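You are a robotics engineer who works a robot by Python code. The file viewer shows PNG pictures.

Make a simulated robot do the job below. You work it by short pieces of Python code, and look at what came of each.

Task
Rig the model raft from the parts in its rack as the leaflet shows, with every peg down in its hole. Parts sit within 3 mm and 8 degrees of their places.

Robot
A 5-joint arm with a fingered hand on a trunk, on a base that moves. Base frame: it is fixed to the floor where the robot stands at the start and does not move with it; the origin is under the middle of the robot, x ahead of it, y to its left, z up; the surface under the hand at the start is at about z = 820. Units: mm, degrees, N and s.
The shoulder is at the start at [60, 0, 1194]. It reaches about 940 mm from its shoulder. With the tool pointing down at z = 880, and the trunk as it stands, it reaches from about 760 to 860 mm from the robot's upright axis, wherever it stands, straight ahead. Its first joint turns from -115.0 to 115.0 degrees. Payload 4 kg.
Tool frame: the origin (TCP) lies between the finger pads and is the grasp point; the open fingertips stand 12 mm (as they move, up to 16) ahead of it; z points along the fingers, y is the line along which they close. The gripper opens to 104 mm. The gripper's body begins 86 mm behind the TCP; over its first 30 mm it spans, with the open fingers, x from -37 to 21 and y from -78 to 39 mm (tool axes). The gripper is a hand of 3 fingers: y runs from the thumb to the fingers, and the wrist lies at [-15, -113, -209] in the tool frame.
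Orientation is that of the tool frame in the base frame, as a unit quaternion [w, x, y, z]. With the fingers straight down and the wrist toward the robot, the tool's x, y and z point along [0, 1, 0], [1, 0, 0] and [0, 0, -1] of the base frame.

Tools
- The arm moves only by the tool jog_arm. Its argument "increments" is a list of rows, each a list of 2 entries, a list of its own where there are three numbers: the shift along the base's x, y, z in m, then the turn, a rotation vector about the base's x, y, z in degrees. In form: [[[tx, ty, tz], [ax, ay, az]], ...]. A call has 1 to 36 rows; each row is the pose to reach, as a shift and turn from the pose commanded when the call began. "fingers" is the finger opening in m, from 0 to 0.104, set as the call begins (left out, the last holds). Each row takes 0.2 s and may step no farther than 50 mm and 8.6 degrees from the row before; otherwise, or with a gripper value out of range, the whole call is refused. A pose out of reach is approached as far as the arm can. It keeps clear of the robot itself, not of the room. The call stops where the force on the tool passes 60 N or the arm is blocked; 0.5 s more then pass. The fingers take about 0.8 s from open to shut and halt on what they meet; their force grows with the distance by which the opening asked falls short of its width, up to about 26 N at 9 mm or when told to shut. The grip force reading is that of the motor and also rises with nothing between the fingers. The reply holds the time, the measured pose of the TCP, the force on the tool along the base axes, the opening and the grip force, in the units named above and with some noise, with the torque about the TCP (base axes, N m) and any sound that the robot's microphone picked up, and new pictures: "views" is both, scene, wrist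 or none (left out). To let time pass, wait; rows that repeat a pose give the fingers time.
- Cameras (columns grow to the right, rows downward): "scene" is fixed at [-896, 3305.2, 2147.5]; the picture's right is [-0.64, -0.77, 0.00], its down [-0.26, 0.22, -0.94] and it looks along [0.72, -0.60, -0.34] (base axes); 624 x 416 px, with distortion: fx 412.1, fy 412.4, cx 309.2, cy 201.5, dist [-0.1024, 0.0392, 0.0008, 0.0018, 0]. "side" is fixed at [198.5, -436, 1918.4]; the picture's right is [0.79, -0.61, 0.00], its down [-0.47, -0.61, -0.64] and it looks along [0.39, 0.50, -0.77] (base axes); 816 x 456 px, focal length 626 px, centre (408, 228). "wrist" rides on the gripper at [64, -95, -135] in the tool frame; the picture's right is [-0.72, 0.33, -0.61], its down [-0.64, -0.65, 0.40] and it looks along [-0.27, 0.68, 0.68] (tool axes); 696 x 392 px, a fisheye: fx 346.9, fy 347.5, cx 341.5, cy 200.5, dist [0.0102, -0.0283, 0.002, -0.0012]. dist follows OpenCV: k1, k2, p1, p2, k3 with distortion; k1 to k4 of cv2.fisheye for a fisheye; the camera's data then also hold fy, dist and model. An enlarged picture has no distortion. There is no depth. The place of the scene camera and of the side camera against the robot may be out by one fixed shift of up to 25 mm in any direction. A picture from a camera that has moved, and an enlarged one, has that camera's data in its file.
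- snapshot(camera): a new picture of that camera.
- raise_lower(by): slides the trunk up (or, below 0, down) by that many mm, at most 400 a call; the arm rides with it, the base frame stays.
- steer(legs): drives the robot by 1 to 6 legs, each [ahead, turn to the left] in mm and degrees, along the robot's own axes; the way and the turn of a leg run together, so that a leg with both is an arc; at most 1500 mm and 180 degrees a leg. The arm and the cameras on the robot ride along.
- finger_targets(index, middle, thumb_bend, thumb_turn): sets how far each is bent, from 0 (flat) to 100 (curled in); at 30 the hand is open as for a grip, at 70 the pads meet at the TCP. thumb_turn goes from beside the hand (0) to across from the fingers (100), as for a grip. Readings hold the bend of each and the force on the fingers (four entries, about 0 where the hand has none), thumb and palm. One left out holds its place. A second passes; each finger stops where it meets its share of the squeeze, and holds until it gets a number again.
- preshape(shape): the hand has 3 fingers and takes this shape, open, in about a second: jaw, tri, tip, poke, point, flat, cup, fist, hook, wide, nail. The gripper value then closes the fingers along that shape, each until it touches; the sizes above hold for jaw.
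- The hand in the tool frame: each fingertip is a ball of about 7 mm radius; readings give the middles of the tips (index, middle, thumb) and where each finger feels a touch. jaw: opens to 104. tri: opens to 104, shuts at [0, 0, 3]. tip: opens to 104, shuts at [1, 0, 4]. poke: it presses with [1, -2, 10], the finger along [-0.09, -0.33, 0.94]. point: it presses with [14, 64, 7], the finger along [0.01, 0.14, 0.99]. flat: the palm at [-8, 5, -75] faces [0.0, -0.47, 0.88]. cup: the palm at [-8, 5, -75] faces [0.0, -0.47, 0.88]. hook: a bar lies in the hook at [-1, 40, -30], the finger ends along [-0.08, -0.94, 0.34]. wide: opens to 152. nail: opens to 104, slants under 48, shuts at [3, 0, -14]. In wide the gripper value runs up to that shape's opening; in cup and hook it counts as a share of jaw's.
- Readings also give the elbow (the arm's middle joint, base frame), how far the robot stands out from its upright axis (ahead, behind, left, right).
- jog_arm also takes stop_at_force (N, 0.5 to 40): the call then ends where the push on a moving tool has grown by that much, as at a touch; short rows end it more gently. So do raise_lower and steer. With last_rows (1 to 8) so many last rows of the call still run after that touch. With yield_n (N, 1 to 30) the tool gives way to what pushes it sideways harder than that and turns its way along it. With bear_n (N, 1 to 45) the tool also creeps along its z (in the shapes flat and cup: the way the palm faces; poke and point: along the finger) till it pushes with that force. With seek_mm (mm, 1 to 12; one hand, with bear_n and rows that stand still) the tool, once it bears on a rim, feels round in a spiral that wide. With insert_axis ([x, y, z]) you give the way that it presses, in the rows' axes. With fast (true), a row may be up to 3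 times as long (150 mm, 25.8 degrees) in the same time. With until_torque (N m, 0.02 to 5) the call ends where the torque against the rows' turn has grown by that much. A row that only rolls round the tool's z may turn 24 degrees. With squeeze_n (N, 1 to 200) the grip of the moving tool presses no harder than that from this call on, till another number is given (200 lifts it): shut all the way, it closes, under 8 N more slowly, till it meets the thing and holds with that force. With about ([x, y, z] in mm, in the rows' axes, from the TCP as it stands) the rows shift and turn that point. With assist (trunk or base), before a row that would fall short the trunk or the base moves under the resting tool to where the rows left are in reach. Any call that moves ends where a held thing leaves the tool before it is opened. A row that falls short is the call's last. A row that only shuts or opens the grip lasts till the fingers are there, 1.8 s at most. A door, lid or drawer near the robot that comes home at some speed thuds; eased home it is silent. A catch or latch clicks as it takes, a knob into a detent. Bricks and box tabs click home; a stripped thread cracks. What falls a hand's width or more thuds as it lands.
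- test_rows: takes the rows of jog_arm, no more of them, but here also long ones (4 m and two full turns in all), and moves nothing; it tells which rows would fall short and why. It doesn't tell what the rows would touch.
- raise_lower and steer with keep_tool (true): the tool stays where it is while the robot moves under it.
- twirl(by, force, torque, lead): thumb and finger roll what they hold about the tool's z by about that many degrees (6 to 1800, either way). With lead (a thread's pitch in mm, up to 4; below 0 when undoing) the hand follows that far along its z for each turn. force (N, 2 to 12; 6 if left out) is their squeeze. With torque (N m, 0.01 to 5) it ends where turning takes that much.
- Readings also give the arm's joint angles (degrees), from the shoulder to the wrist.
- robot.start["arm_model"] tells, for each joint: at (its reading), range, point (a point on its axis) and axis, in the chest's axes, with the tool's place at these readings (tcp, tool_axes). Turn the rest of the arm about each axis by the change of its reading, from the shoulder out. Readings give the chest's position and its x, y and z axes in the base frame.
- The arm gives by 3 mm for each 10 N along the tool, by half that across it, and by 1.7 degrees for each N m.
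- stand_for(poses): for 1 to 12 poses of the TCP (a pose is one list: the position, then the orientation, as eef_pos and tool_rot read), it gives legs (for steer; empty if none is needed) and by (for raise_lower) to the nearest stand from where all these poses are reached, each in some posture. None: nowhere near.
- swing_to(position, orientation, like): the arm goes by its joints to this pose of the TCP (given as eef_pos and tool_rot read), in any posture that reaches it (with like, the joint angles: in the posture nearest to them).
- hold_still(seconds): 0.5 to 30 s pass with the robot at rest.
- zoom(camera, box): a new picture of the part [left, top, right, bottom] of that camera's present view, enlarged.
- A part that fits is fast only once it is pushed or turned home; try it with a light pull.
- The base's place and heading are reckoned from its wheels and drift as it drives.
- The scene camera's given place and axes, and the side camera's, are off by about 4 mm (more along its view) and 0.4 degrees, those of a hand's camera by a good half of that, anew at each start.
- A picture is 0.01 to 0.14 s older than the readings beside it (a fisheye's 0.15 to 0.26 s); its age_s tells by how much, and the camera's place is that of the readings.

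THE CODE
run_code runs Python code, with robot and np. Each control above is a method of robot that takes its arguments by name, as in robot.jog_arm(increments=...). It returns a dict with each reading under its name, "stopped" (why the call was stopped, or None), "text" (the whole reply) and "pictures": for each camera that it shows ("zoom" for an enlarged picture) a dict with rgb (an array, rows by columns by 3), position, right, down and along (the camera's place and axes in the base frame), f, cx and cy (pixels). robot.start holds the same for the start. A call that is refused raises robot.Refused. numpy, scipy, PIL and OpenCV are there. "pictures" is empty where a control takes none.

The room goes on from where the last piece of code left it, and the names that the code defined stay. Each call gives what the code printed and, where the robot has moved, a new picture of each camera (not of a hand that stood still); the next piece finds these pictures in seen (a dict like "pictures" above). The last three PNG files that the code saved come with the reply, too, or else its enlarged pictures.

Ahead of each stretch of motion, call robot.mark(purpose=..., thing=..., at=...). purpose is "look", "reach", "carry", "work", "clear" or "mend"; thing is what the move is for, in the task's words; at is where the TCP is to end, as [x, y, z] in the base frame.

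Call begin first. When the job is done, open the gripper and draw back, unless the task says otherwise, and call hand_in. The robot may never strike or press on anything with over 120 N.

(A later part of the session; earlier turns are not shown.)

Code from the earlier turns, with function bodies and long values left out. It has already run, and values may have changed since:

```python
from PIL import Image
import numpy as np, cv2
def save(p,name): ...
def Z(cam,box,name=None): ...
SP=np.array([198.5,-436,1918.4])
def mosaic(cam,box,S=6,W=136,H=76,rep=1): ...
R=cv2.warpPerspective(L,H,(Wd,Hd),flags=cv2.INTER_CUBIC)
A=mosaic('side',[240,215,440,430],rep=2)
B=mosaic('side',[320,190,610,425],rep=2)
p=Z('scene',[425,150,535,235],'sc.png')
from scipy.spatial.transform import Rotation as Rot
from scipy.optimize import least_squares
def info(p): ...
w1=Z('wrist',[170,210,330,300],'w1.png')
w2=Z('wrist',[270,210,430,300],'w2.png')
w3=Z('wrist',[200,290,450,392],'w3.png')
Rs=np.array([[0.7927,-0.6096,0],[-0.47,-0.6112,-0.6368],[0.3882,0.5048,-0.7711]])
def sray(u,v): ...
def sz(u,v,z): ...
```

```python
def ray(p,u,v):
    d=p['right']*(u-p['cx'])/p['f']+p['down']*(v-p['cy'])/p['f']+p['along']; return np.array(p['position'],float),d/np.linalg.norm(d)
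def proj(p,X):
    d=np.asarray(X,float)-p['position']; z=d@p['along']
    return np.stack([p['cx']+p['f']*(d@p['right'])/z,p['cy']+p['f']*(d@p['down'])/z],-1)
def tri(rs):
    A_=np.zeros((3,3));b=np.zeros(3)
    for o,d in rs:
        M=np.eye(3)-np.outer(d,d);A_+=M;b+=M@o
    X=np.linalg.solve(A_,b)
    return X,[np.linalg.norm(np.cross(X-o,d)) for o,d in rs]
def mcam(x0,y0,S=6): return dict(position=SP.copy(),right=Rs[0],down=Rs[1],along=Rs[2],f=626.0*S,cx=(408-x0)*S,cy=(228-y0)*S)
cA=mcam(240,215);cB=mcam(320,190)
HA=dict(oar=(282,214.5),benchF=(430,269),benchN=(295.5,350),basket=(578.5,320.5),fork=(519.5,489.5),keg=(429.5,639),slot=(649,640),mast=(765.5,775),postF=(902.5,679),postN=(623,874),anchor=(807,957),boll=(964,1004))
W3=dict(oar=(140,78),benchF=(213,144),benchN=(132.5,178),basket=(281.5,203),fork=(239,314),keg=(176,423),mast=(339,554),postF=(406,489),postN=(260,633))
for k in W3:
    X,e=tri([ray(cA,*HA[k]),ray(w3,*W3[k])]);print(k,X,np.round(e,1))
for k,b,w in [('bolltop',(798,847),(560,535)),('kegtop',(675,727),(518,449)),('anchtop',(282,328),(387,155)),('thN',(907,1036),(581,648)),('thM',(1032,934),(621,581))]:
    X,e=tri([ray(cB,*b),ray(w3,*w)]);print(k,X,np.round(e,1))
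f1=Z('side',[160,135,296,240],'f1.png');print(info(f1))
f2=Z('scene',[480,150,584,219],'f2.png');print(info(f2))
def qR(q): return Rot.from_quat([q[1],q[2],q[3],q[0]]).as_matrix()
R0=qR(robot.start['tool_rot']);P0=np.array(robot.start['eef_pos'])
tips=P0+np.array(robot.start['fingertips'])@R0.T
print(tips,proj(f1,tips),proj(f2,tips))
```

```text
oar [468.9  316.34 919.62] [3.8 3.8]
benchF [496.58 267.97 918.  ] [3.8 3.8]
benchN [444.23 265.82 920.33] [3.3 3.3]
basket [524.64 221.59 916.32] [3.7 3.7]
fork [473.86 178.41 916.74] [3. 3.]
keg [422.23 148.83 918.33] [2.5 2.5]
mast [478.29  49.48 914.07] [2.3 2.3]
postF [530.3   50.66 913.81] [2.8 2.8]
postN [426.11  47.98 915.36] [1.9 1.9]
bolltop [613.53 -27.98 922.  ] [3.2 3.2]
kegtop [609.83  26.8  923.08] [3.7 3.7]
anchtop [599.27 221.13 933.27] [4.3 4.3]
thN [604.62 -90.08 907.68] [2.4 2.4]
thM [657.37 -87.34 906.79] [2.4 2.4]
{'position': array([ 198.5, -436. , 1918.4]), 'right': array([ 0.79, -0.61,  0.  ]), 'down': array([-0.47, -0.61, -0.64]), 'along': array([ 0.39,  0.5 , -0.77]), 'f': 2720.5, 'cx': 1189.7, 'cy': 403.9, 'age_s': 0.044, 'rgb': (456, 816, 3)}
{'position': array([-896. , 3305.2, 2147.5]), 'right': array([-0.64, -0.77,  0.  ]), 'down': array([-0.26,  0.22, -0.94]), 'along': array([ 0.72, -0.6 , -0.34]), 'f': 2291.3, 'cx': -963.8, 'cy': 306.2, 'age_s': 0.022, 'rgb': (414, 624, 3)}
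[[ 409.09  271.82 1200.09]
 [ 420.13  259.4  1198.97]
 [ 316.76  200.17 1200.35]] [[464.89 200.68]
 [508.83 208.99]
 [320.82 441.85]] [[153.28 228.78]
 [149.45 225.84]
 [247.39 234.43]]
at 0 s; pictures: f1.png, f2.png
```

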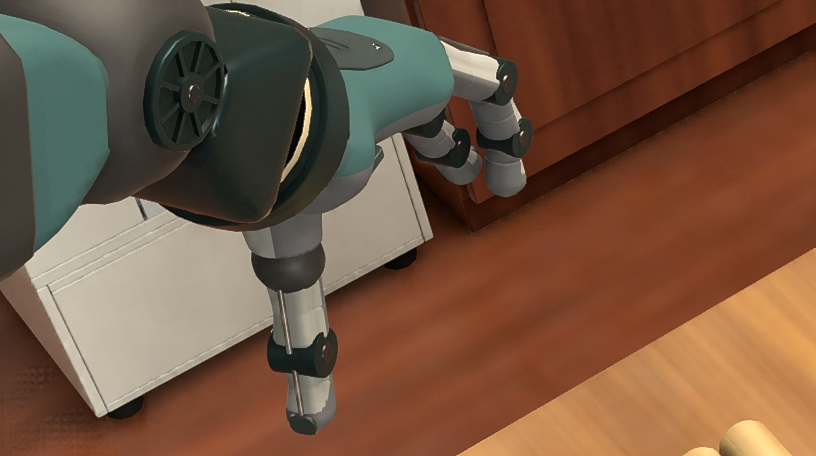

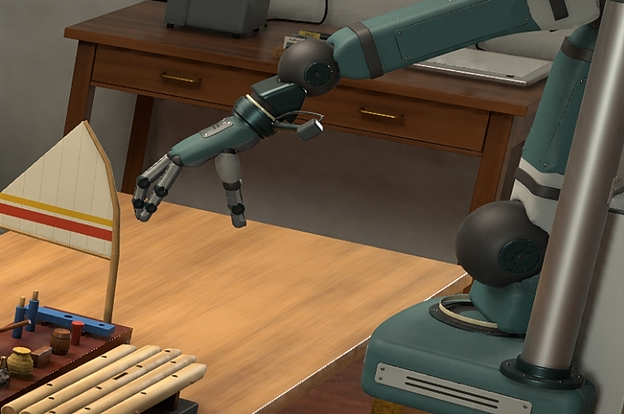

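```python
s1=Z('scene',[416,110,624,360],'s1.png');print(info(s1))
s2=Z('scene',[470,235,624,350],'s2.png');print(info(s2))
s3=Z('side',[0,230,400,456],'s3.png');print(info(s3))
```

```text
{'position': array([-896. , 3305.2, 2147.5]), 'right': array([-0.64, -0.77,  0.  ]), 'down': array([-0.26,  0.22, -0.94]), 'along': array([ 0.72, -0.6 , -0.34]), 'f': 647.1, 'cx': 76.5, 'cy': 151.4, 'age_s': 0.022, 'rgb': (414, 624, 3)}
{'position': array([-896. , 3305.2, 2147.5]), 'right': array([-0.64, -0.77,  0.  ]), 'down': array([-0.26,  0.22, -0.94]), 'along': array([ 0.72, -0.6 , -0.34]), 'f': 1391.8, 'cx': -523.7, 'cy': -114.6, 'age_s': 0.022, 'rgb': (414, 624, 3)}
{'position': array([ 198.5, -436. , 1918.4]), 'right': array([ 0.79, -0.61,  0.  ]), 'down': array([-0.47, -0.61, -0.64]), 'along': array([ 0.39,  0.5 , -0.77]), 'f': 1263.9, 'cx': 823.2, 'cy': -4.0, 'age_s': 0.044, 'rgb': (456, 816, 3)}
at 0 s; pictures: s1.png, s2.png, s3.png
```

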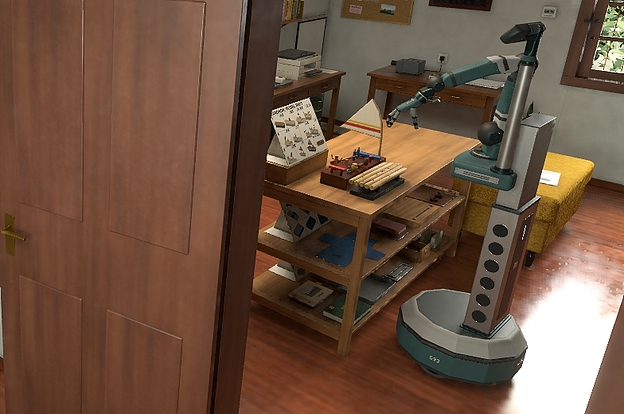

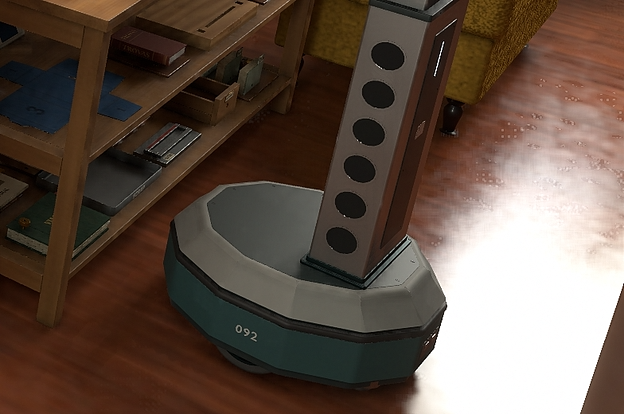

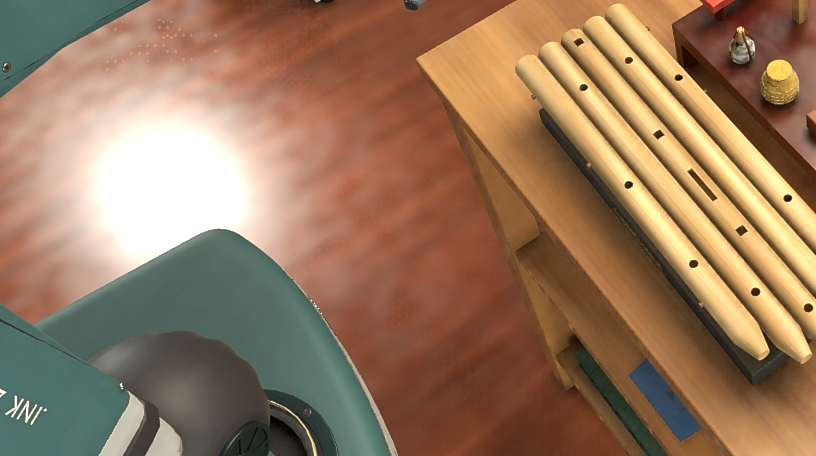

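```python
def onz(p,u,v,z):
    o,d=ray(p,u,v);return o+d*(z-o[2])/d[2]
print('leg',onz(s2,48,325,0),'far leg',onz(s2,283,113,0),'ottoman foot',onz(s2,447,133,0))
print('table corners',onz(s1,371,212,820),onz(s1,481,143,820))
print('base rim',[onz(s2,u,v,200) for u,v in[(168,235),(195,275),(290,325),(390,345),(445,305)]])
print('side leg',onz(s3,563,390,0))
AM=robot.start['arm_model']
def fk_chest(q):
    T=np.eye(4)
    for i in range(7):
        ax=np.array(AM['axis'][i]); 
        if np.linalg.norm(ax)<.5: continue
        ax=ax/np.linalg.norm(ax);pt=np.array(AM['point'][i])
        R_=Rot.from_rotvec(ax*np.radians(q[i]-AM['at'][i])).as_matrix()
        Ti=np.eye(4);Ti[:3,:3]=R_;Ti[:3,3]=pt-R_@pt;T=T@Ti
    Rt=np.array(AM['tool_axes']).T
    return T[:3,:3]@np.array(AM['tcp'])+T[:3,3],T[:3,:3]@Rt
print(fk_chest([0,30,0,110,0,3,0]))
def Rq(R_):
    q=Rot.from_matrix(R_).as_quat();return [q[3],q[0],q[1],q[2]]
def Rz(a): return Rot.from_euler('z',a,degrees=True).as_matrix()
def Ry(a): return Rot.from_euler('y',a,degrees=True).as_matrix()
def Rx(a): return Rot.from_euler('x',a,degrees=True).as_matrix()
RD=np.array([[0,1,0],[1,0,0],[0,0,-1.]])
def test(P,R_,P_from=None,R_from=None):
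    P_from=P0 if P_from is None else P_from;R_from=R0 if R_from is None else R_from
    r=robot.test_rows(increments=[[list((np.array(P)-P_from)/1000),list(Rot.from_matrix(R_@R_from.T).as_rotvec(degrees=True))]])
    return r['text']
for P in [(612,90,920),(476,113,930),(422,148,940),(700,235,950),(800,0,880),(600,0,880)]:
    az=np.degrees(np.arctan2(P[1],P[0]-60)-np.arcsin(15/np.hypot(P[1],P[0]-60)))
    print(P,az,test(P,Rz(az)@RD))
```

```text
leg [389.   440.91   0.  ] far leg [  466.78 -1103.07     0.  ] ottoman foot [   95.66 -1357.33     0.  ]
table corners [379.8  411.77 820.  ] [  444.26 -1103.5    820.  ]
base rim [array([263.58, 160.57, 200.  ]), array([147.23, 273.54, 200.  ]), array([-70.22, 297.41, 200.  ]), array([-236.03,  203.34,  200.  ]), array([-262.74,  -46.12,  200.  ])]
side leg [353.8  434.09   0.  ]
(array([ 632.11,   15.04, -181.54]), array([[-0.,  1.,  0.],
       [ 1., -0.,  0.],
       [ 0.,  0., -1.]]))
(612, 90, 920) 7.723377407424701 every row is in reach
fingertips at the last pose, as now bent (base frame): [[669.0, 104.0, 917.0], [672.0, 87.0, 916.0], [554.0, 83.0, 918.0]]
(476, 113, 930) 13.202720279333873 every row is in reach
fingertips at the last pose, as now bent (base frame): [[531.0, 132.0, 927.0], [536.0, 116.0, 926.0], [419.0, 100.0, 928.0]]
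(422, 148, 940) 20.03859120401093 every row is in reach
fingertips at the last pose, as now bent (base frame): [[475.0, 174.0, 937.0], [481.0, 158.0, 936.0], [367.0, 128.0, 938.0]]
(700, 235, 950) 18.901925928150014 every row is in reach
fingertips at the last pose, as now bent (base frame): [[753.0, 260.0, 947.0], [760.0, 244.0, 946.0], [644.0, 216.0, 948.0]]
(800, 0, 880) -1.1614804842678084 would fall short: row 1 (row 1: the arm can't take that pose from this posture; short by 543.0 mm and 33.0 degrees; another posture of the arm reaches the last pose; with assist the robot looks for a place from which the rows are in reach)
fingertips at the last pose, as now bent (base frame): [[858.0, 5.0, 877.0], [859.0, -12.0, 876.0], [741.0, 2.0, 878.0]]
(600, 0, 880) -1.5917541765859022 would fall short: row 1 (row 1: the arm can't take that pose from this posture; short by 327.0 mm and 25.0 degrees; another posture of the arm reaches the last pose; with assist the robot looks for a place from which the rows are in reach)
fingertips at the last pose, as now bent (base frame): [[658.0, 5.0, 877.0], [659.0, -12.0, 876.0], [541.0, 2.0, 878.0]]
at 0 s; pictures: scene, wrist, side
```

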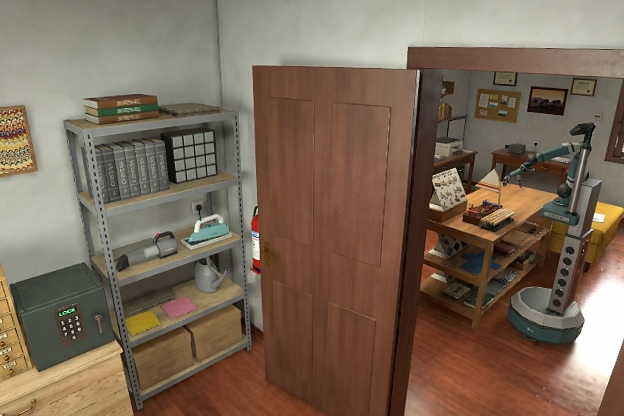

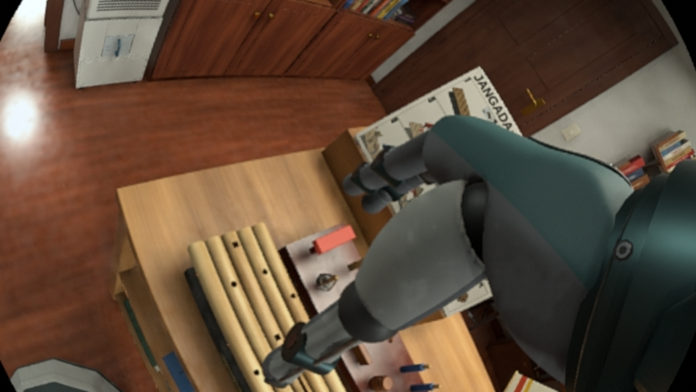

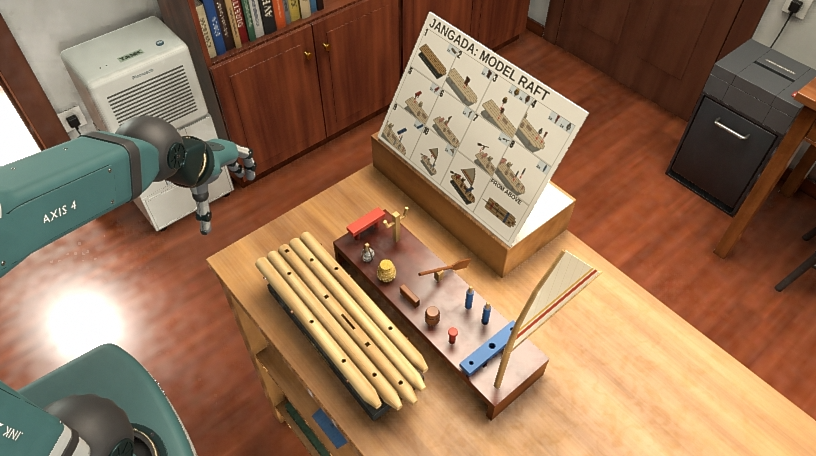

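```python
from PIL import ImageDraw
def crop(img,box,k=3,name='c.png',pts=None,step=50,ret=False):
    x0,y0,x1,y1=box
    im=Image.fromarray(img).crop(box).resize(((x1-x0)*k,(y1-y0)*k),Image.BICUBIC)
    d=ImageDraw.Draw(im)
    for x in range((x0//step+1)*step,x1,step):
        d.line([((x-x0+.5)*k,0),((x-x0+.5)*k,8)],fill=(0,255,255));d.text(((x-x0)*k+3,8),str(x),fill=(0,255,255))
    for y in range((y0//step+1)*step,y1,step):
        d.line([(0,(y-y0+.5)*k),(8,(y-y0+.5)*k)],fill=(0,255,255));d.text((10,(y-y0)*k-4),str(y),fill=(0,255,255))
    if pts is not None:
        for u,v in np.reshape(pts,(-1,2)):
            a,b=(u-x0+.5)*k,(v-y0+.5)*k
            d.line([(a-5,b),(a+5,b)],fill=(0,255,0));d.line([(a,b-5),(a,b+5)],fill=(0,255,0))
    if ret: return im
    im.save(name)
crop(B,(140,80,560,570),3,'c1.png')
crop(B,(460,390,940,840),3,'c2.png')
crop(B,(740,560,1220,1210),2,'c3.png')
```

```text
at 0 s; pictures: c1.png, c2.png, c3.png
```

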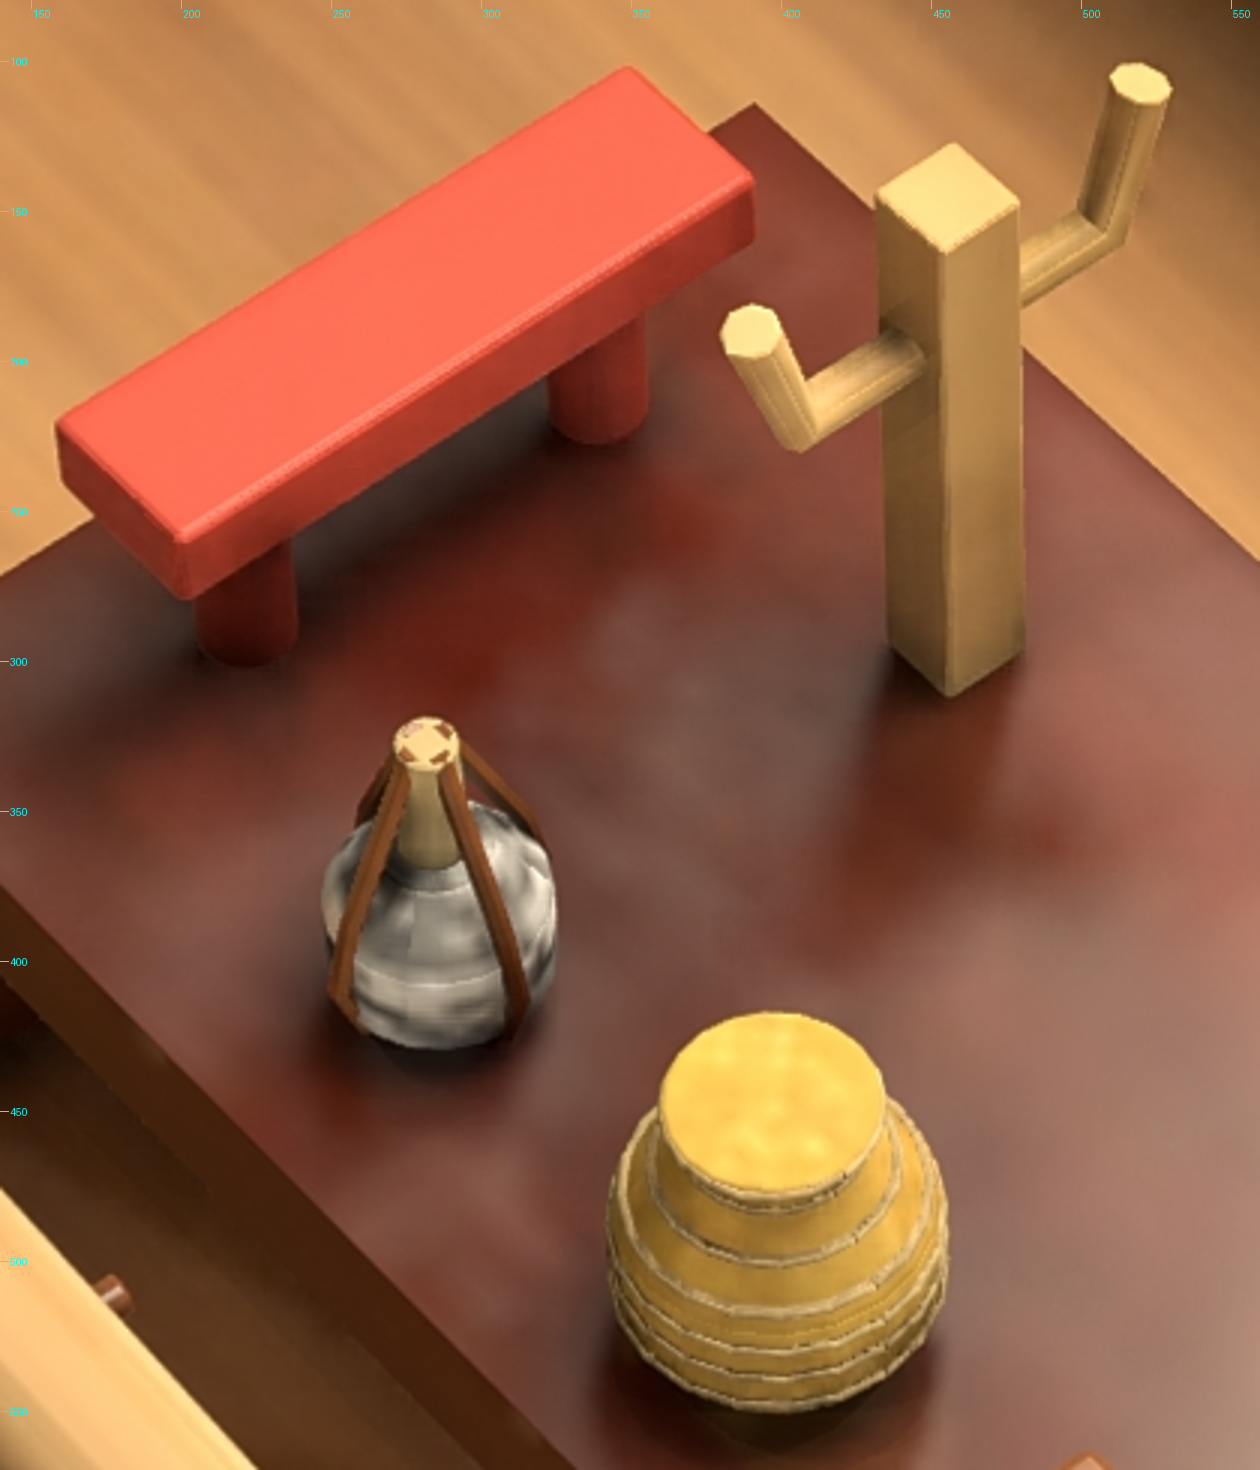

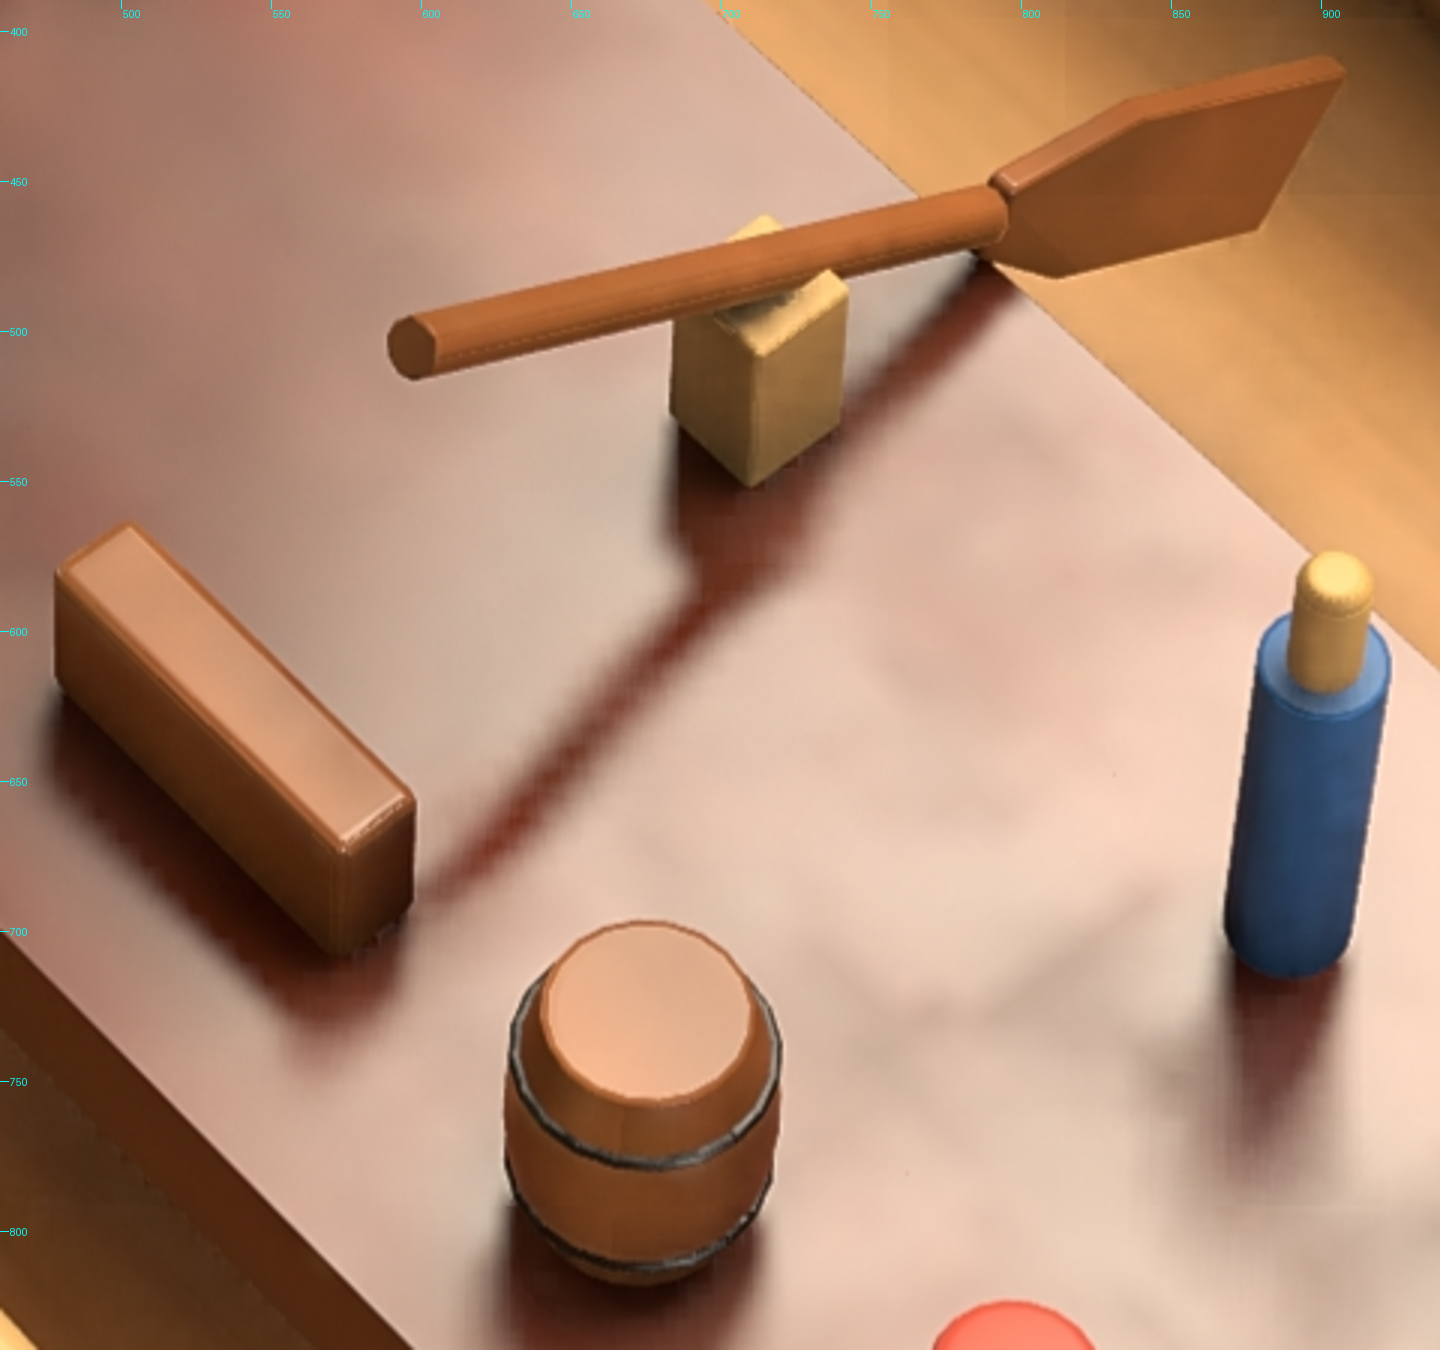

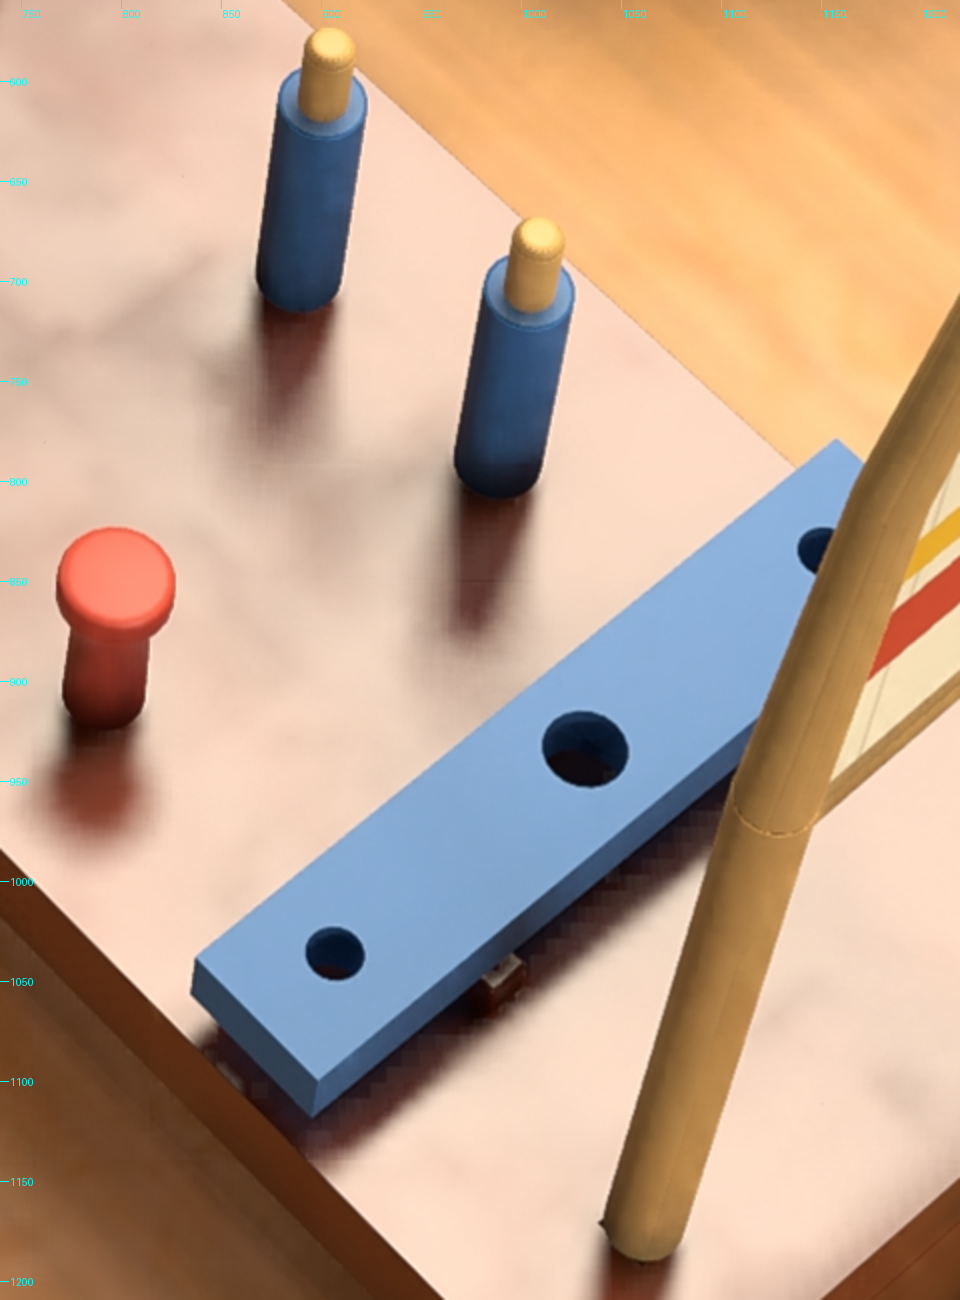

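```python
def blob(img,u,v,r=24,dbg=False):
    x0,y0=int(round(u))-r,int(round(v))-r
    g=img[max(y0,0):y0+2*r+1,max(x0,0):x0+2*r+1].astype(np.float32)[...,0]
    x0=max(x0,0);y0=max(y0,0)
    g=cv2.GaussianBlur(g,(0,0),0.7)
    cy_,cx_=int(round(v))-y0,int(round(u))-x0
    inner=np.percentile(g[cy_-r//4:cy_+r//4+1,cx_-r//4:cx_+r//4+1],70); outer=np.percentile(g,70)
    m=(g<(inner+outer)/2).astype(np.uint8)
    n,lab=cv2.connectedComponents(m); l=lab[cy_,cx_]
    ys,xs=np.nonzero(lab==l)
    hull=cv2.convexHull(np.stack([xs,ys],1).astype(np.int32));M=cv2.moments(hull)
    return (x0+M['m10']/M['m00'],y0+M['m01']/M['m00']),len(xs)
for k in HA:
    if k=='slot':continue
    c,n=blob(A,*HA[k]);print(k,HA[k],np.round(c,1),n)
c1=lambda u,v:(140+u/3-.33,80+v/3-.33)
c2=lambda u,v:(460+u/3-.33,390+v/3-.33)
c3=lambda u,v:(740+u/2-.25,560+v/2-.25)
crop(A,(480,450,820,820),4,'c1.png')
```

```text
oar (282, 214.5) [281.4 214.9] 484
benchF (430, 269) [429.9 269. ] 397
benchN (295.5, 350) [295.6 350. ] 413
basket (578.5, 320.5) [578.  320.6] 390
fork (519.5, 489.5) [518.7 489.7] 560
keg (429.5, 639) [429.7 639.1] 472
mast (765.5, 775) [764.9 774.9] 685
postF (902.5, 679) [902.5 678.8] 485
postN (623, 874) [622.6 874. ] 540
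anchor (807, 957) [806.6 957.2] 575
boll (964, 1004) [ 963.7 1004.5] 597
at 0 s; pictures: c1.png
```

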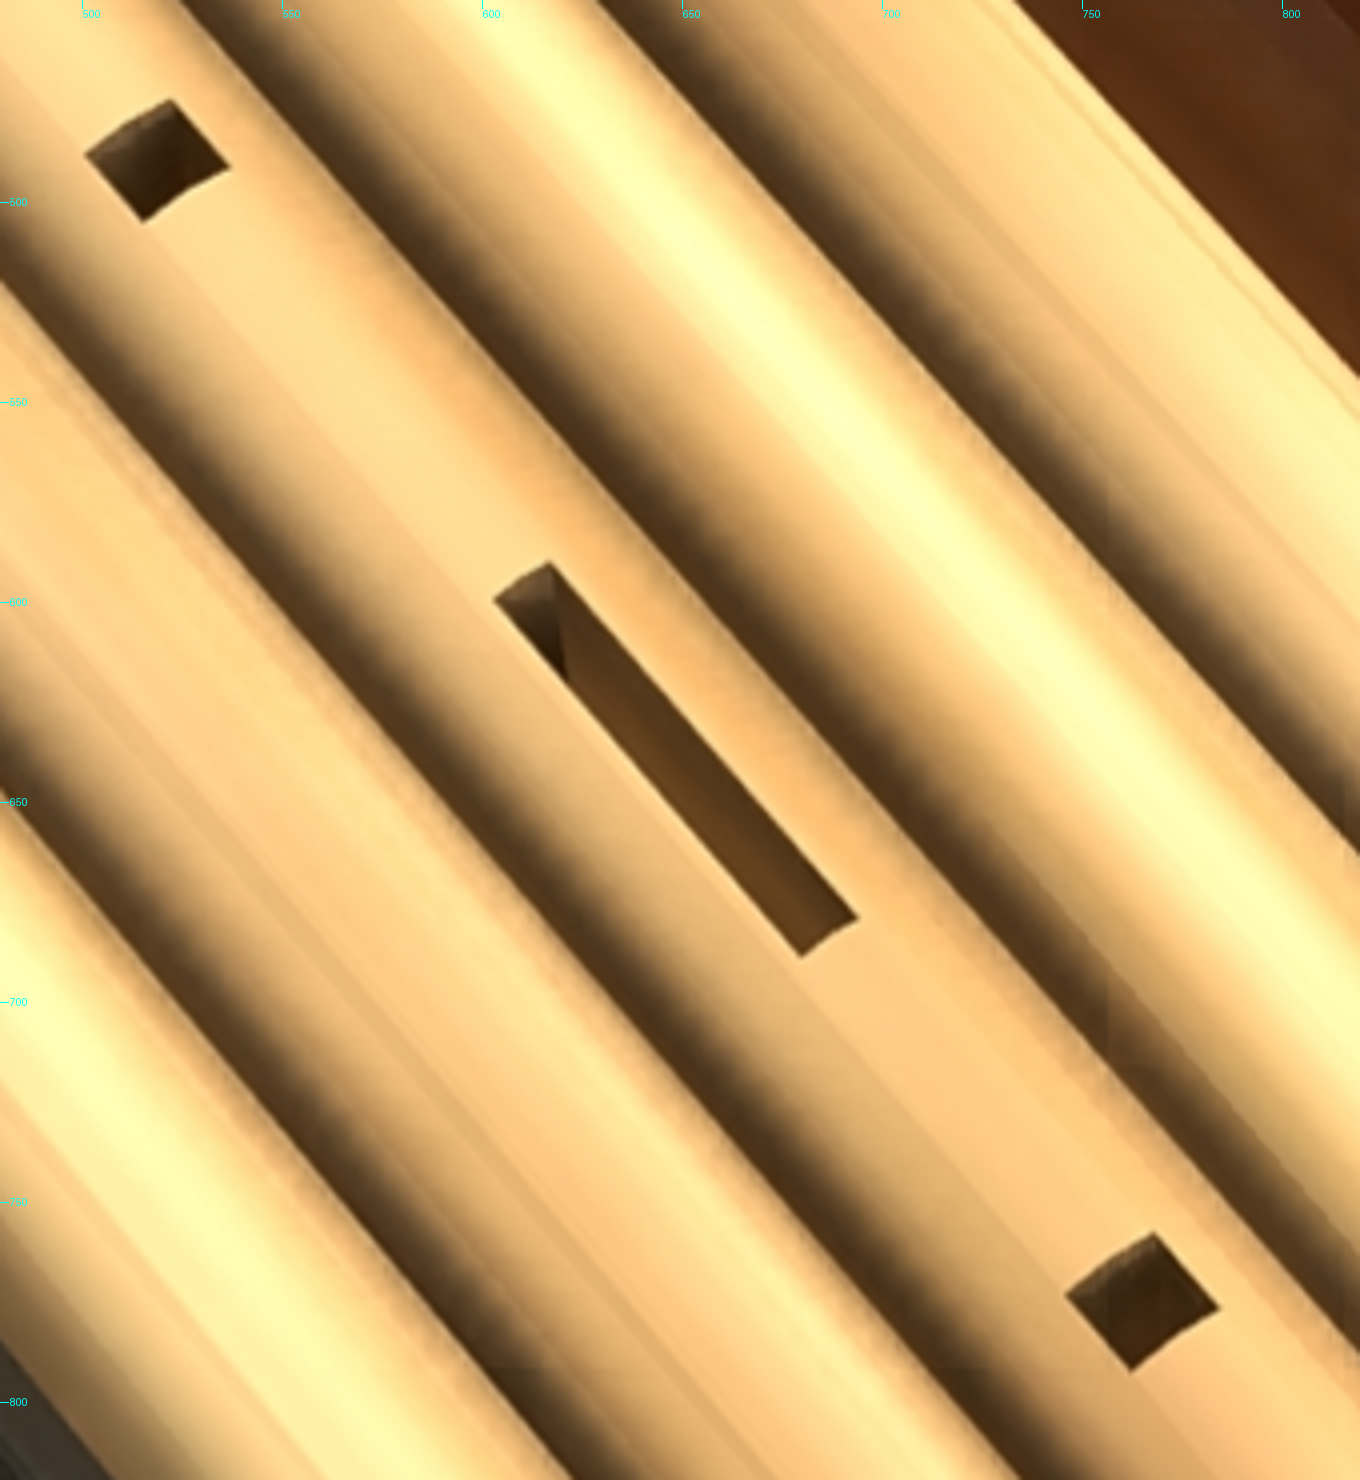

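```python
for k in HA:
    if k!='slot': HA[k]=blob(A,*HA[k])[0]
sl=np.array([(493,599),(550,561),(859,917),(801,959)])/4-.375+[480,450]
HA['slot']=tuple(sl.mean(0))
LOG=dict(oar=0,benchF=1,benchN=-1,basket=2,fork=0,keg=-2,slot=0,mast=0,postF=2,postN=-2,anchor=-1,boll=0)
SAME=dict(benchN='benchF',postF='mast',postN='mast')
OBS=[] # (kind,stand,cam,name,u,v,sigma px)
def cam_only(p): return {k:v for k,v in p.items() if k!='rgb'}
def add(kind,stand,p,name,uv,s=0.7): OBS.append((kind,stand,cam_only(p),name,uv[0],uv[1],s))
for k in HA: add('side',0,cA,k,HA[k],0.6)
for k,uv in W3.items(): add('wrist',0,w3,k,blob(w3['rgb'],*uv,r=14)[0],0.6)
for k,uv in dict(oar=(318,292),benchF=(438,397),benchN=(306,453),basket=(549,494),fork=(480,675)).items(): add('wrist',0,w1,k,blob(w1['rgb'],*uv,r=22)[0],0.8)
for k,uv in dict(bNL=c1(56,422),bFL=c1(628,64),bFR=c1(755,178),bNR=c1(184,540),rFL=c1(755,102),rNL=(78,312),rNR=(1049,1299),rFR=(1376,1012),anchT=c1(427,743),kegT=c2(647,1012),bollT=c3(116,574),thN=c3(335,953),thM=c3(586,749),p1T=c2(1334,577),p2T=c3(539,236)).items(): add('side',0,cB,k,uv,1.0)
for k,uv in dict(bNL=(200,277),bFL=(345,213),bFR=(370,263),bNR=(227,332),rNL=(77,303),rFL=(318,205),anchT=(290,437)).items(): add('wrist',0,w2,k,uv,1.5)
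for k,uv in dict(kegT=(518,449),bollT=(561,535),thN=(581,648),thM=(621,581),p1T=(631,404),p2T=(664,470)).items(): add('wrist',0,w3,k,uv,1.5)
FIX={} # name -> (stand, xyz in odometry frame)
for i,(n,uv) in enumerate([('tipI0',(462,168)),('tipM0',(506,178)),('tipT0',(314,412))]):
    FIX[n]=(0,tips[i]);add('side',0,f1,n,uv,4)
LEVEL=[['bNL','bFL','bFR','bNR'],['rFL','rNL','rNR','rFR'],['thN','thM'],['p1T','p2T']]
ST=dict(side=np.zeros(6),wrist=np.zeros(6),raft=np.array([476,113,916,2.0,26.]),s={},pts={},stand={0:np.zeros(3)})
def corr(kind,stand,p,S=None):
    S=S or ST
    Rc=np.array([p['right'],p['down'],p['along']],float).T;pos=np.array(p['position'],float)
    c=S[kind]
    if kind=='side':
        pos=pos+c[:3];Rc=Rc@Rot.from_rotvec(np.radians(c[3:])).as_matrix()
    else:
        pos=pos+Rc@c[:3];Rc=Rc@Rot.from_rotvec(np.radians(c[3:])).as_matrix()
        t=S['stand'][stand];Q=Rz(t[2]);pos=Q@(pos-PIV)+PIV+[t[0],t[1],0];Rc=Q@Rc
    return dict(position=pos,right=Rc[:,0],down=Rc[:,1],along=Rc[:,2],f=p['f'],cx=p['cx'],cy=p['cy'])
PIV=np.array([550,100,0.])
def o2w(X,stand,S=None):
    S=S or ST;t=S['stand'][stand];return Rz(t[2])@(np.asarray(X,float)-PIV)+PIV+[t[0],t[1],0]
def w2o(X,stand,S=None):
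    S=S or ST;t=S['stand'][stand];return Rz(-t[2])@(np.asarray(X,float)-PIV-[t[0],t[1],0])+PIV
def point(n,S=None):
    S=S or ST
    if n in LOG:
        x,y,z,a,pitch=S['raft'];s=0 if n=='slot' else S['s'][SAME.get(n,n)]
        return np.array([x,y,z])+Rz(a)@[LOG[n]*pitch,s,0]
    if n in FIX: return o2w(FIX[n][1],FIX[n][0],S)
    return S['pts'][n]
for k in LOG:
    if k not in SAME and k!='slot': ST['s'][k]=onz(cA,*HA[k],916)[1]-113
def solve(verbose=True):
    for o in OBS:
        n=o[3]
        if n not in LOG and n not in FIX and n not in ST['pts']:
            rs=[ray(corr(q[0],q[1],q[2]),q[4],q[5]) for q in OBS if q[3]==n]
            ST['pts'][n]=tri(rs)[0] if len(rs)>1 else onz(corr(o[0],o[1],o[2]),o[4],o[5],885)
    sk=list(ST['s']);pk=list(ST['pts']);tk=[k for k in ST['stand'] if k!=0]
    def unpack(x):
        S=dict(side=x[:6],wrist=x[6:12],raft=x[12:17]);i=17
        S['s']=dict(zip(sk,x[i:i+len(sk)]));i+=len(sk)
        S['pts']=dict(zip(pk,x[i:i+3*len(pk)].reshape(-1,3)));i+=3*len(pk)
        S['stand']={0:np.zeros(3),**dict(zip(tk,x[i:].reshape(-1,3)))};return S
    x0=np.concatenate([ST['side'],ST['wrist'],ST['raft'],[ST['s'][k] for k in sk]]+[ST['pts'][k] for k in pk]+[ST['stand'][k] for k in tk])
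    def res(x):
        S=unpack(x);r=[];cc={};pp={}
        for kind,st,p,n,u,v,s in OBS:
            key=(kind,st,tuple(p['position']),p['f'],p['cx'],p['cy'])
            if key not in cc: cc[key]=corr(kind,st,p,S)
            if n not in pp: pp[n]=point(n,S)
            r+=list((proj(cc[key],pp[n])-[u,v])/s)
        r+=list(S['side']/[12,12,12,.3,.3,.3])+list(S['wrist']/[1.5,1.5,1.5,.2,.2,.2])
        for g in LEVEL:
            for n in g[1:]: r.append((S['pts'][n][2]-S['pts'][g[0]][2])/.2)
        for k in tk: r+=list(S['stand'][k]/[30,30,3])
        return np.array(r)
    sol=least_squares(res,x0,loss='soft_l1',f_scale=2.0)
    S=unpack(sol.x);ST.update(S)
    r=res(sol.x);cov=np.linalg.pinv(sol.jac.T@sol.jac);sd=np.sqrt(np.diag(cov))
    if verbose:
        print('rms',np.sqrt(np.mean(r**2)));print('side',ST['side'],sd[:6]);print('wrist',ST['wrist'],sd[6:12]);print('raft',ST['raft'],sd[12:17]);print({k:round(float(v),1) for k,v in ST['s'].items()});print(ST['stand'])
        for i,o in enumerate(OBS):
            if np.hypot(*r[2*i:2*i+2])>3: print('  big',i,o[0],o[1],o[3],r[2*i:2*i+2]*o[6])
solve()
for n in list(LOG)+list(ST['pts']): print(n,point(n))
for i in range(3):
    r=robot.snapshot(camera='wrist');print(r['pictures']['wrist']['position'],r['pictures']['wrist']['along']*100,r.get('eef_pos'))
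print(r.keys())
```

```text
rms 0.3311446743918272
side [  0.35  -0.22 -12.06  -0.1   -0.07  -0.23] [3.35 5.5  6.22 0.14 0.17 0.16]
wrist [-0.39  0.14 -0.32 -0.12 -0.02  0.05] [1.31 1.22 1.33 0.15 0.15 0.15]
raft [475.55 105.52 907.95   1.68  26.02] [1.92 1.58 4.27 0.18 0.25]
{'oar': 210.5, 'benchF': 160.4, 'basket': 112.4, 'fork': 70.2, 'keg': 42.2, 'mast': -59.9, 'anchor': -114.9, 'boll': -154.9}
{0: array([0., 0., 0.])}
oar [469.4  315.91 907.95]
benchF [496.87 266.65 907.95]
benchN [444.85 265.12 907.95]
basket [524.28 219.41 907.95]
fork [473.5  175.74 907.95]
keg [422.3  146.21 907.95]
slot [475.55 105.52 907.95]
mast [477.3   45.69 907.95]
postF [529.32  47.21 907.95]
postN [425.29  44.17 907.95]
anchor [452.9  -10.11 907.95]
boll [480.08 -49.33 907.95]
bNL [593.02 284.8  922.89]
bFL [676.25 289.72 922.91]
bFR [677.68 266.66 922.9 ]
bNR [594.84 261.93 922.87]
rFL [702.74 302.91 885.41]
rNL [563.34 295.17 885.4 ]
rNR [ 588.06 -173.75  885.41]
rFR [ 727.49 -166.22  885.41]
anchT [597.82 218.05 928.19]
kegT [608.5   23.64 918.96]
bollT [611.56 -31.21 918.9 ]
thN [602.7  -93.23 903.78]
thM [654.77 -90.49 903.77]
p1T [684.17   7.35 949.64]
p2T [686.58 -37.79 949.62]
[ 251.4  231.1 1338.8] [ 71.07  17.35 -68.18] None
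[ 251.4  231.1 1338.8] [ 71.07  17.35 -68.18] None
[ 251.4  231.1 1338.8] [ 71.07  17.35 -68.18] None
dict_keys(['stopped', 'text', 'taken', 'pictures'])
at 0 s; pictures: none, as the robot has not moved
```

```python
def CB(): return corr('side',0,cB)
def CA(): return corr('side',0,cA)
def height_over(cam,uv,xy):
    o,d=ray(cam,*uv);t=((np.array(xy[:2])-o[:2])@d[:2])/(d[:2]@d[:2]);X=o+t*d;return X
zr=point('rFL')[2];cb=CB()
def mmpp(X): return (np.array(X)-cb['position'])@cb['along']/cb['f']
print('zr',zr)
# centreboard
b=onz(cb,*c2(337,959),zr);t=height_over(cb,c2(342,853),b);print('cb bottom corner',b,'top',t)
cbs=np.array([onz(cb,*c2(*uv),t[2]) for uv in [(53,572),(130,518),(418,798),(342,853)]]);print(cbs,cbs.mean(0),np.linalg.norm(cbs-np.roll(cbs,1,0),axis=1),np.degrees(np.arctan2(*(cbs[0]+cbs[1]-cbs[2]-cbs[3])[[1,0]]))-90)
S_=np.array([onz(CA(),*uv,907.5) for uv in sl]);print('slot',np.linalg.norm(S_-np.roll(S_,1,0),axis=1))
S_=np.array([onz(CA(),*(np.array(uv)/4-.375+[480,450]),907.2) for uv in [(1064,1295),(1154,1231),(1221,1307),(1132,1372)]]);print('sq',np.linalg.norm(S_-np.roll(S_,1,0),axis=1))
# fork
fb=np.array([onz(cb,*c1(*uv),zr) for uv in [(888,645),(950,697),(1025,652)]]);print('fork base',fb,(fb[0]+fb[2])/2)
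t=height_over(cb,c1(945,255),fb[1]);print('fork top',t)
fc=(fb[0]+fb[2])/2
def onplane(cam,uv,P,n):
    o,d=ray(cam,*uv);return o+d*((np.array(P)-o)@n)/(d@n)
nr=Rz(3.1)@[0,1,0]
for uv in [(751,331),(1140,83),(800,432),(1110,230)]: print(' arm',onplane(cb,c1(*uv),fc,nr)-fc)
ob=np.array([onz(cb,*c2(*uv),zr) for uv in [(670,411),(750,488),(843,428)]]);oc=(ob[0]+ob[2])/2;print('oar base',ob,oc)
print('oar block top',height_over(cb,c2(757,358),ob[1]))
for uv in [(412,346),(1000,210),(1335,65),(1255,225),(1135,110),(1055,272)]: print(' oar',onplane(cb,c2(*uv),oc,nr)-oc)
mb=onz(cb,*c3(645,1226),zr);print('mast base',mb,'dia',82/2*mmpp(mb))
for uv in [(1128,960),(1175,815),(1295,605),(1463,365),(1688,490),(1150,965)]: print(' mast',onplane(cb,uv,mb,nr)-mb)
for n,uv,w in [('keg',None,277/3),('anch',None,235/3),('boll',None,118/2)]: print(n,w*mmpp(point(n+'T')))
print('boll stem',83/2*mmpp(point('bollT')),'post',132/3*mmpp(point('p1T')),'pin',78/3*mmpp(point('p1T')))
print('post base',onz(cb,*c2(1288,925),zr),'shoulder',height_over(cb,c2(1324,665),point('p1T')))
for z in (925,930,935): print('basket top',onz(cb,*c1(772,1100),z),226/3*mmpp([600,155,z]),343/3*mmpp([600,155,905]))
th=np.array([onz(cb,*c3(*uv),point('thN')[2]) for uv in [(197,959),(318,1078),(836,438)]]);print('thwart',th,np.linalg.norm(th[1]-th[0]),np.linalg.norm(th[2]-th[0]),height_over(cb,c3(312,1119),th[1]))
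print('holes',60/2*mmpp(point('thN')),87/2*mmpp(point('thM')))
print('bench under',height_over(cb,c1(186,601),point('bNR')),'legs',onz(cb,*c1(247,627),zr),onz(cb,*c1(599,405),zr))
```

```text
zr 885.4057432223581
cb bottom corner [600.46  64.37 885.41] top [600.69  64.18 906.11]
[[597.83 110.82 906.11]
 [608.56 111.39 906.11]
 [611.23  64.73 906.11]
 [600.69  64.18 906.11]] [604.58  87.78 906.11] [46.73 10.75 46.73 10.55] 3.394108492808712
slot [40.74  5.4  40.59  5.57]
sq [8.37 8.45 8.28 8.42]
fork base [[666.03 226.23 885.41]
 [667.17 215.76 885.41]
 [678.02 215.82 885.41]] [672.03 221.03 885.41]
fork top [667.56 215.48 963.92]
 arm [-27.85  -1.51  78.57]
 arm [27.81  1.51 78.49]
 arm [-21.63  -1.17  56.34]
 arm [23.38  1.27 56.69]
oar base [[672.94  98.05 885.41]
 [673.48  84.75 885.41]
 [686.66  84.75 885.41]] [679.8   91.4  885.41]
oar block top [673.33  84.89 910.04]
 oar [-51.53  -2.79  61.32]
 oar [36.04  1.95  6.96]
 oar [ 89.78   4.86 -12.98]
 oar [ 79.37   4.3  -34.79]
 oar [56.55  3.06  7.58]
 oar [ 46.09   2.5  -13.94]
mast base [ 617.26 -147.44  885.41] dia 11.961133619518172
 mast [  5.83   0.32 120.99]
 mast [ 10.3    0.56 191.43]
 mast [ 39.4    2.13 258.55]
 mast [ 84.29   4.56 316.41]
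 mast [241.26  13.07 122.71]
 mast [ 17.43   0.94 104.27]
keg 28.338300015364105
anch 25.851884992314176
boll 17.6924458134893
boll stem 12.44468646203061 post 13.472809143827819 pin 7.961205403170983
post base [683.56   6.43 885.41] shoulder [684.31   7.2  933.51]
basket top [600.85 157.82 925.  ] 24.290215277991535 37.33538460729355
basket top [598.8  154.79 930.  ] 24.21277134147751 37.33538460729355
basket top [596.75 151.77 935.  ] 24.135327404963483 37.33538460729355
thwart [[ 585.93  -81.66  903.78]
 [ 587.59 -106.8   903.78]
 [ 721.66  -73.94  903.78]] 25.196015669578777 135.94456593081594 [ 587.69 -106.91  890.68]
holes 8.812195576828369 13.026789342353984
bench under [594.53 262.11 911.99] legs [608.56 273.31 885.41] [660.38 275.82 885.41]
at 0 s; pictures: none, as the robot has not moved
```

```python
w4=Z('wrist',[345,305,425,385],'w4.png');print(info(w4))
s4=Z('scene',[452,190,522,236]);print(info(s4))
acc=[s4['rgb'].astype(float)]
for i in range(5): acc.append(Z('scene',[452,190,522,236])['rgb'].astype(float))
im=np.mean(acc,0).astype(np.uint8)
Image.fromarray(cv2.resize(im,None,fx=2,fy=2,interpolation=cv2.INTER_CUBIC)).save('s4.png')
print(tri([ray(cb,*c2(412,346)),ray(corr('wrist',0,w3),523,322)]))
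s5=Z('scene',[495,150,555,195]);Image.fromarray(cv2.resize(s5['rgb'],None,fx=2,fy=2,interpolation=cv2.INTER_CUBIC)).save('s5.png')
```

```text
{'position': array([ 251.4,  231.1, 1338.8]), 'right': array([ 0.68, -0.41,  0.61]), 'down': array([-0.17, -0.9 , -0.41]), 'along': array([ 0.71,  0.17, -0.68]), 'f': 2396.7, 'cx': 9.5, 'cy': -743.3, 'age_s': 0.244, 'rgb': (696, 696, 3)}
{'position': array([-896. , 3305.2, 2147.5]), 'right': array([-0.64, -0.77,  0.  ]), 'down': array([-0.26,  0.22, -0.94]), 'along': array([ 0.72, -0.6 , -0.34]), 'f': 3492.3, 'cx': -1222.5, 'cy': 107.7, 'age_s': 0.022, 'rgb': (414, 624, 3)}
(array([629.36,  89.7 , 945.37]), [np.float64(0.49605274482045986), np.float64(0.49605274482067396)])
at 0 s; pictures: w4.png, s4.png, s5.png
```

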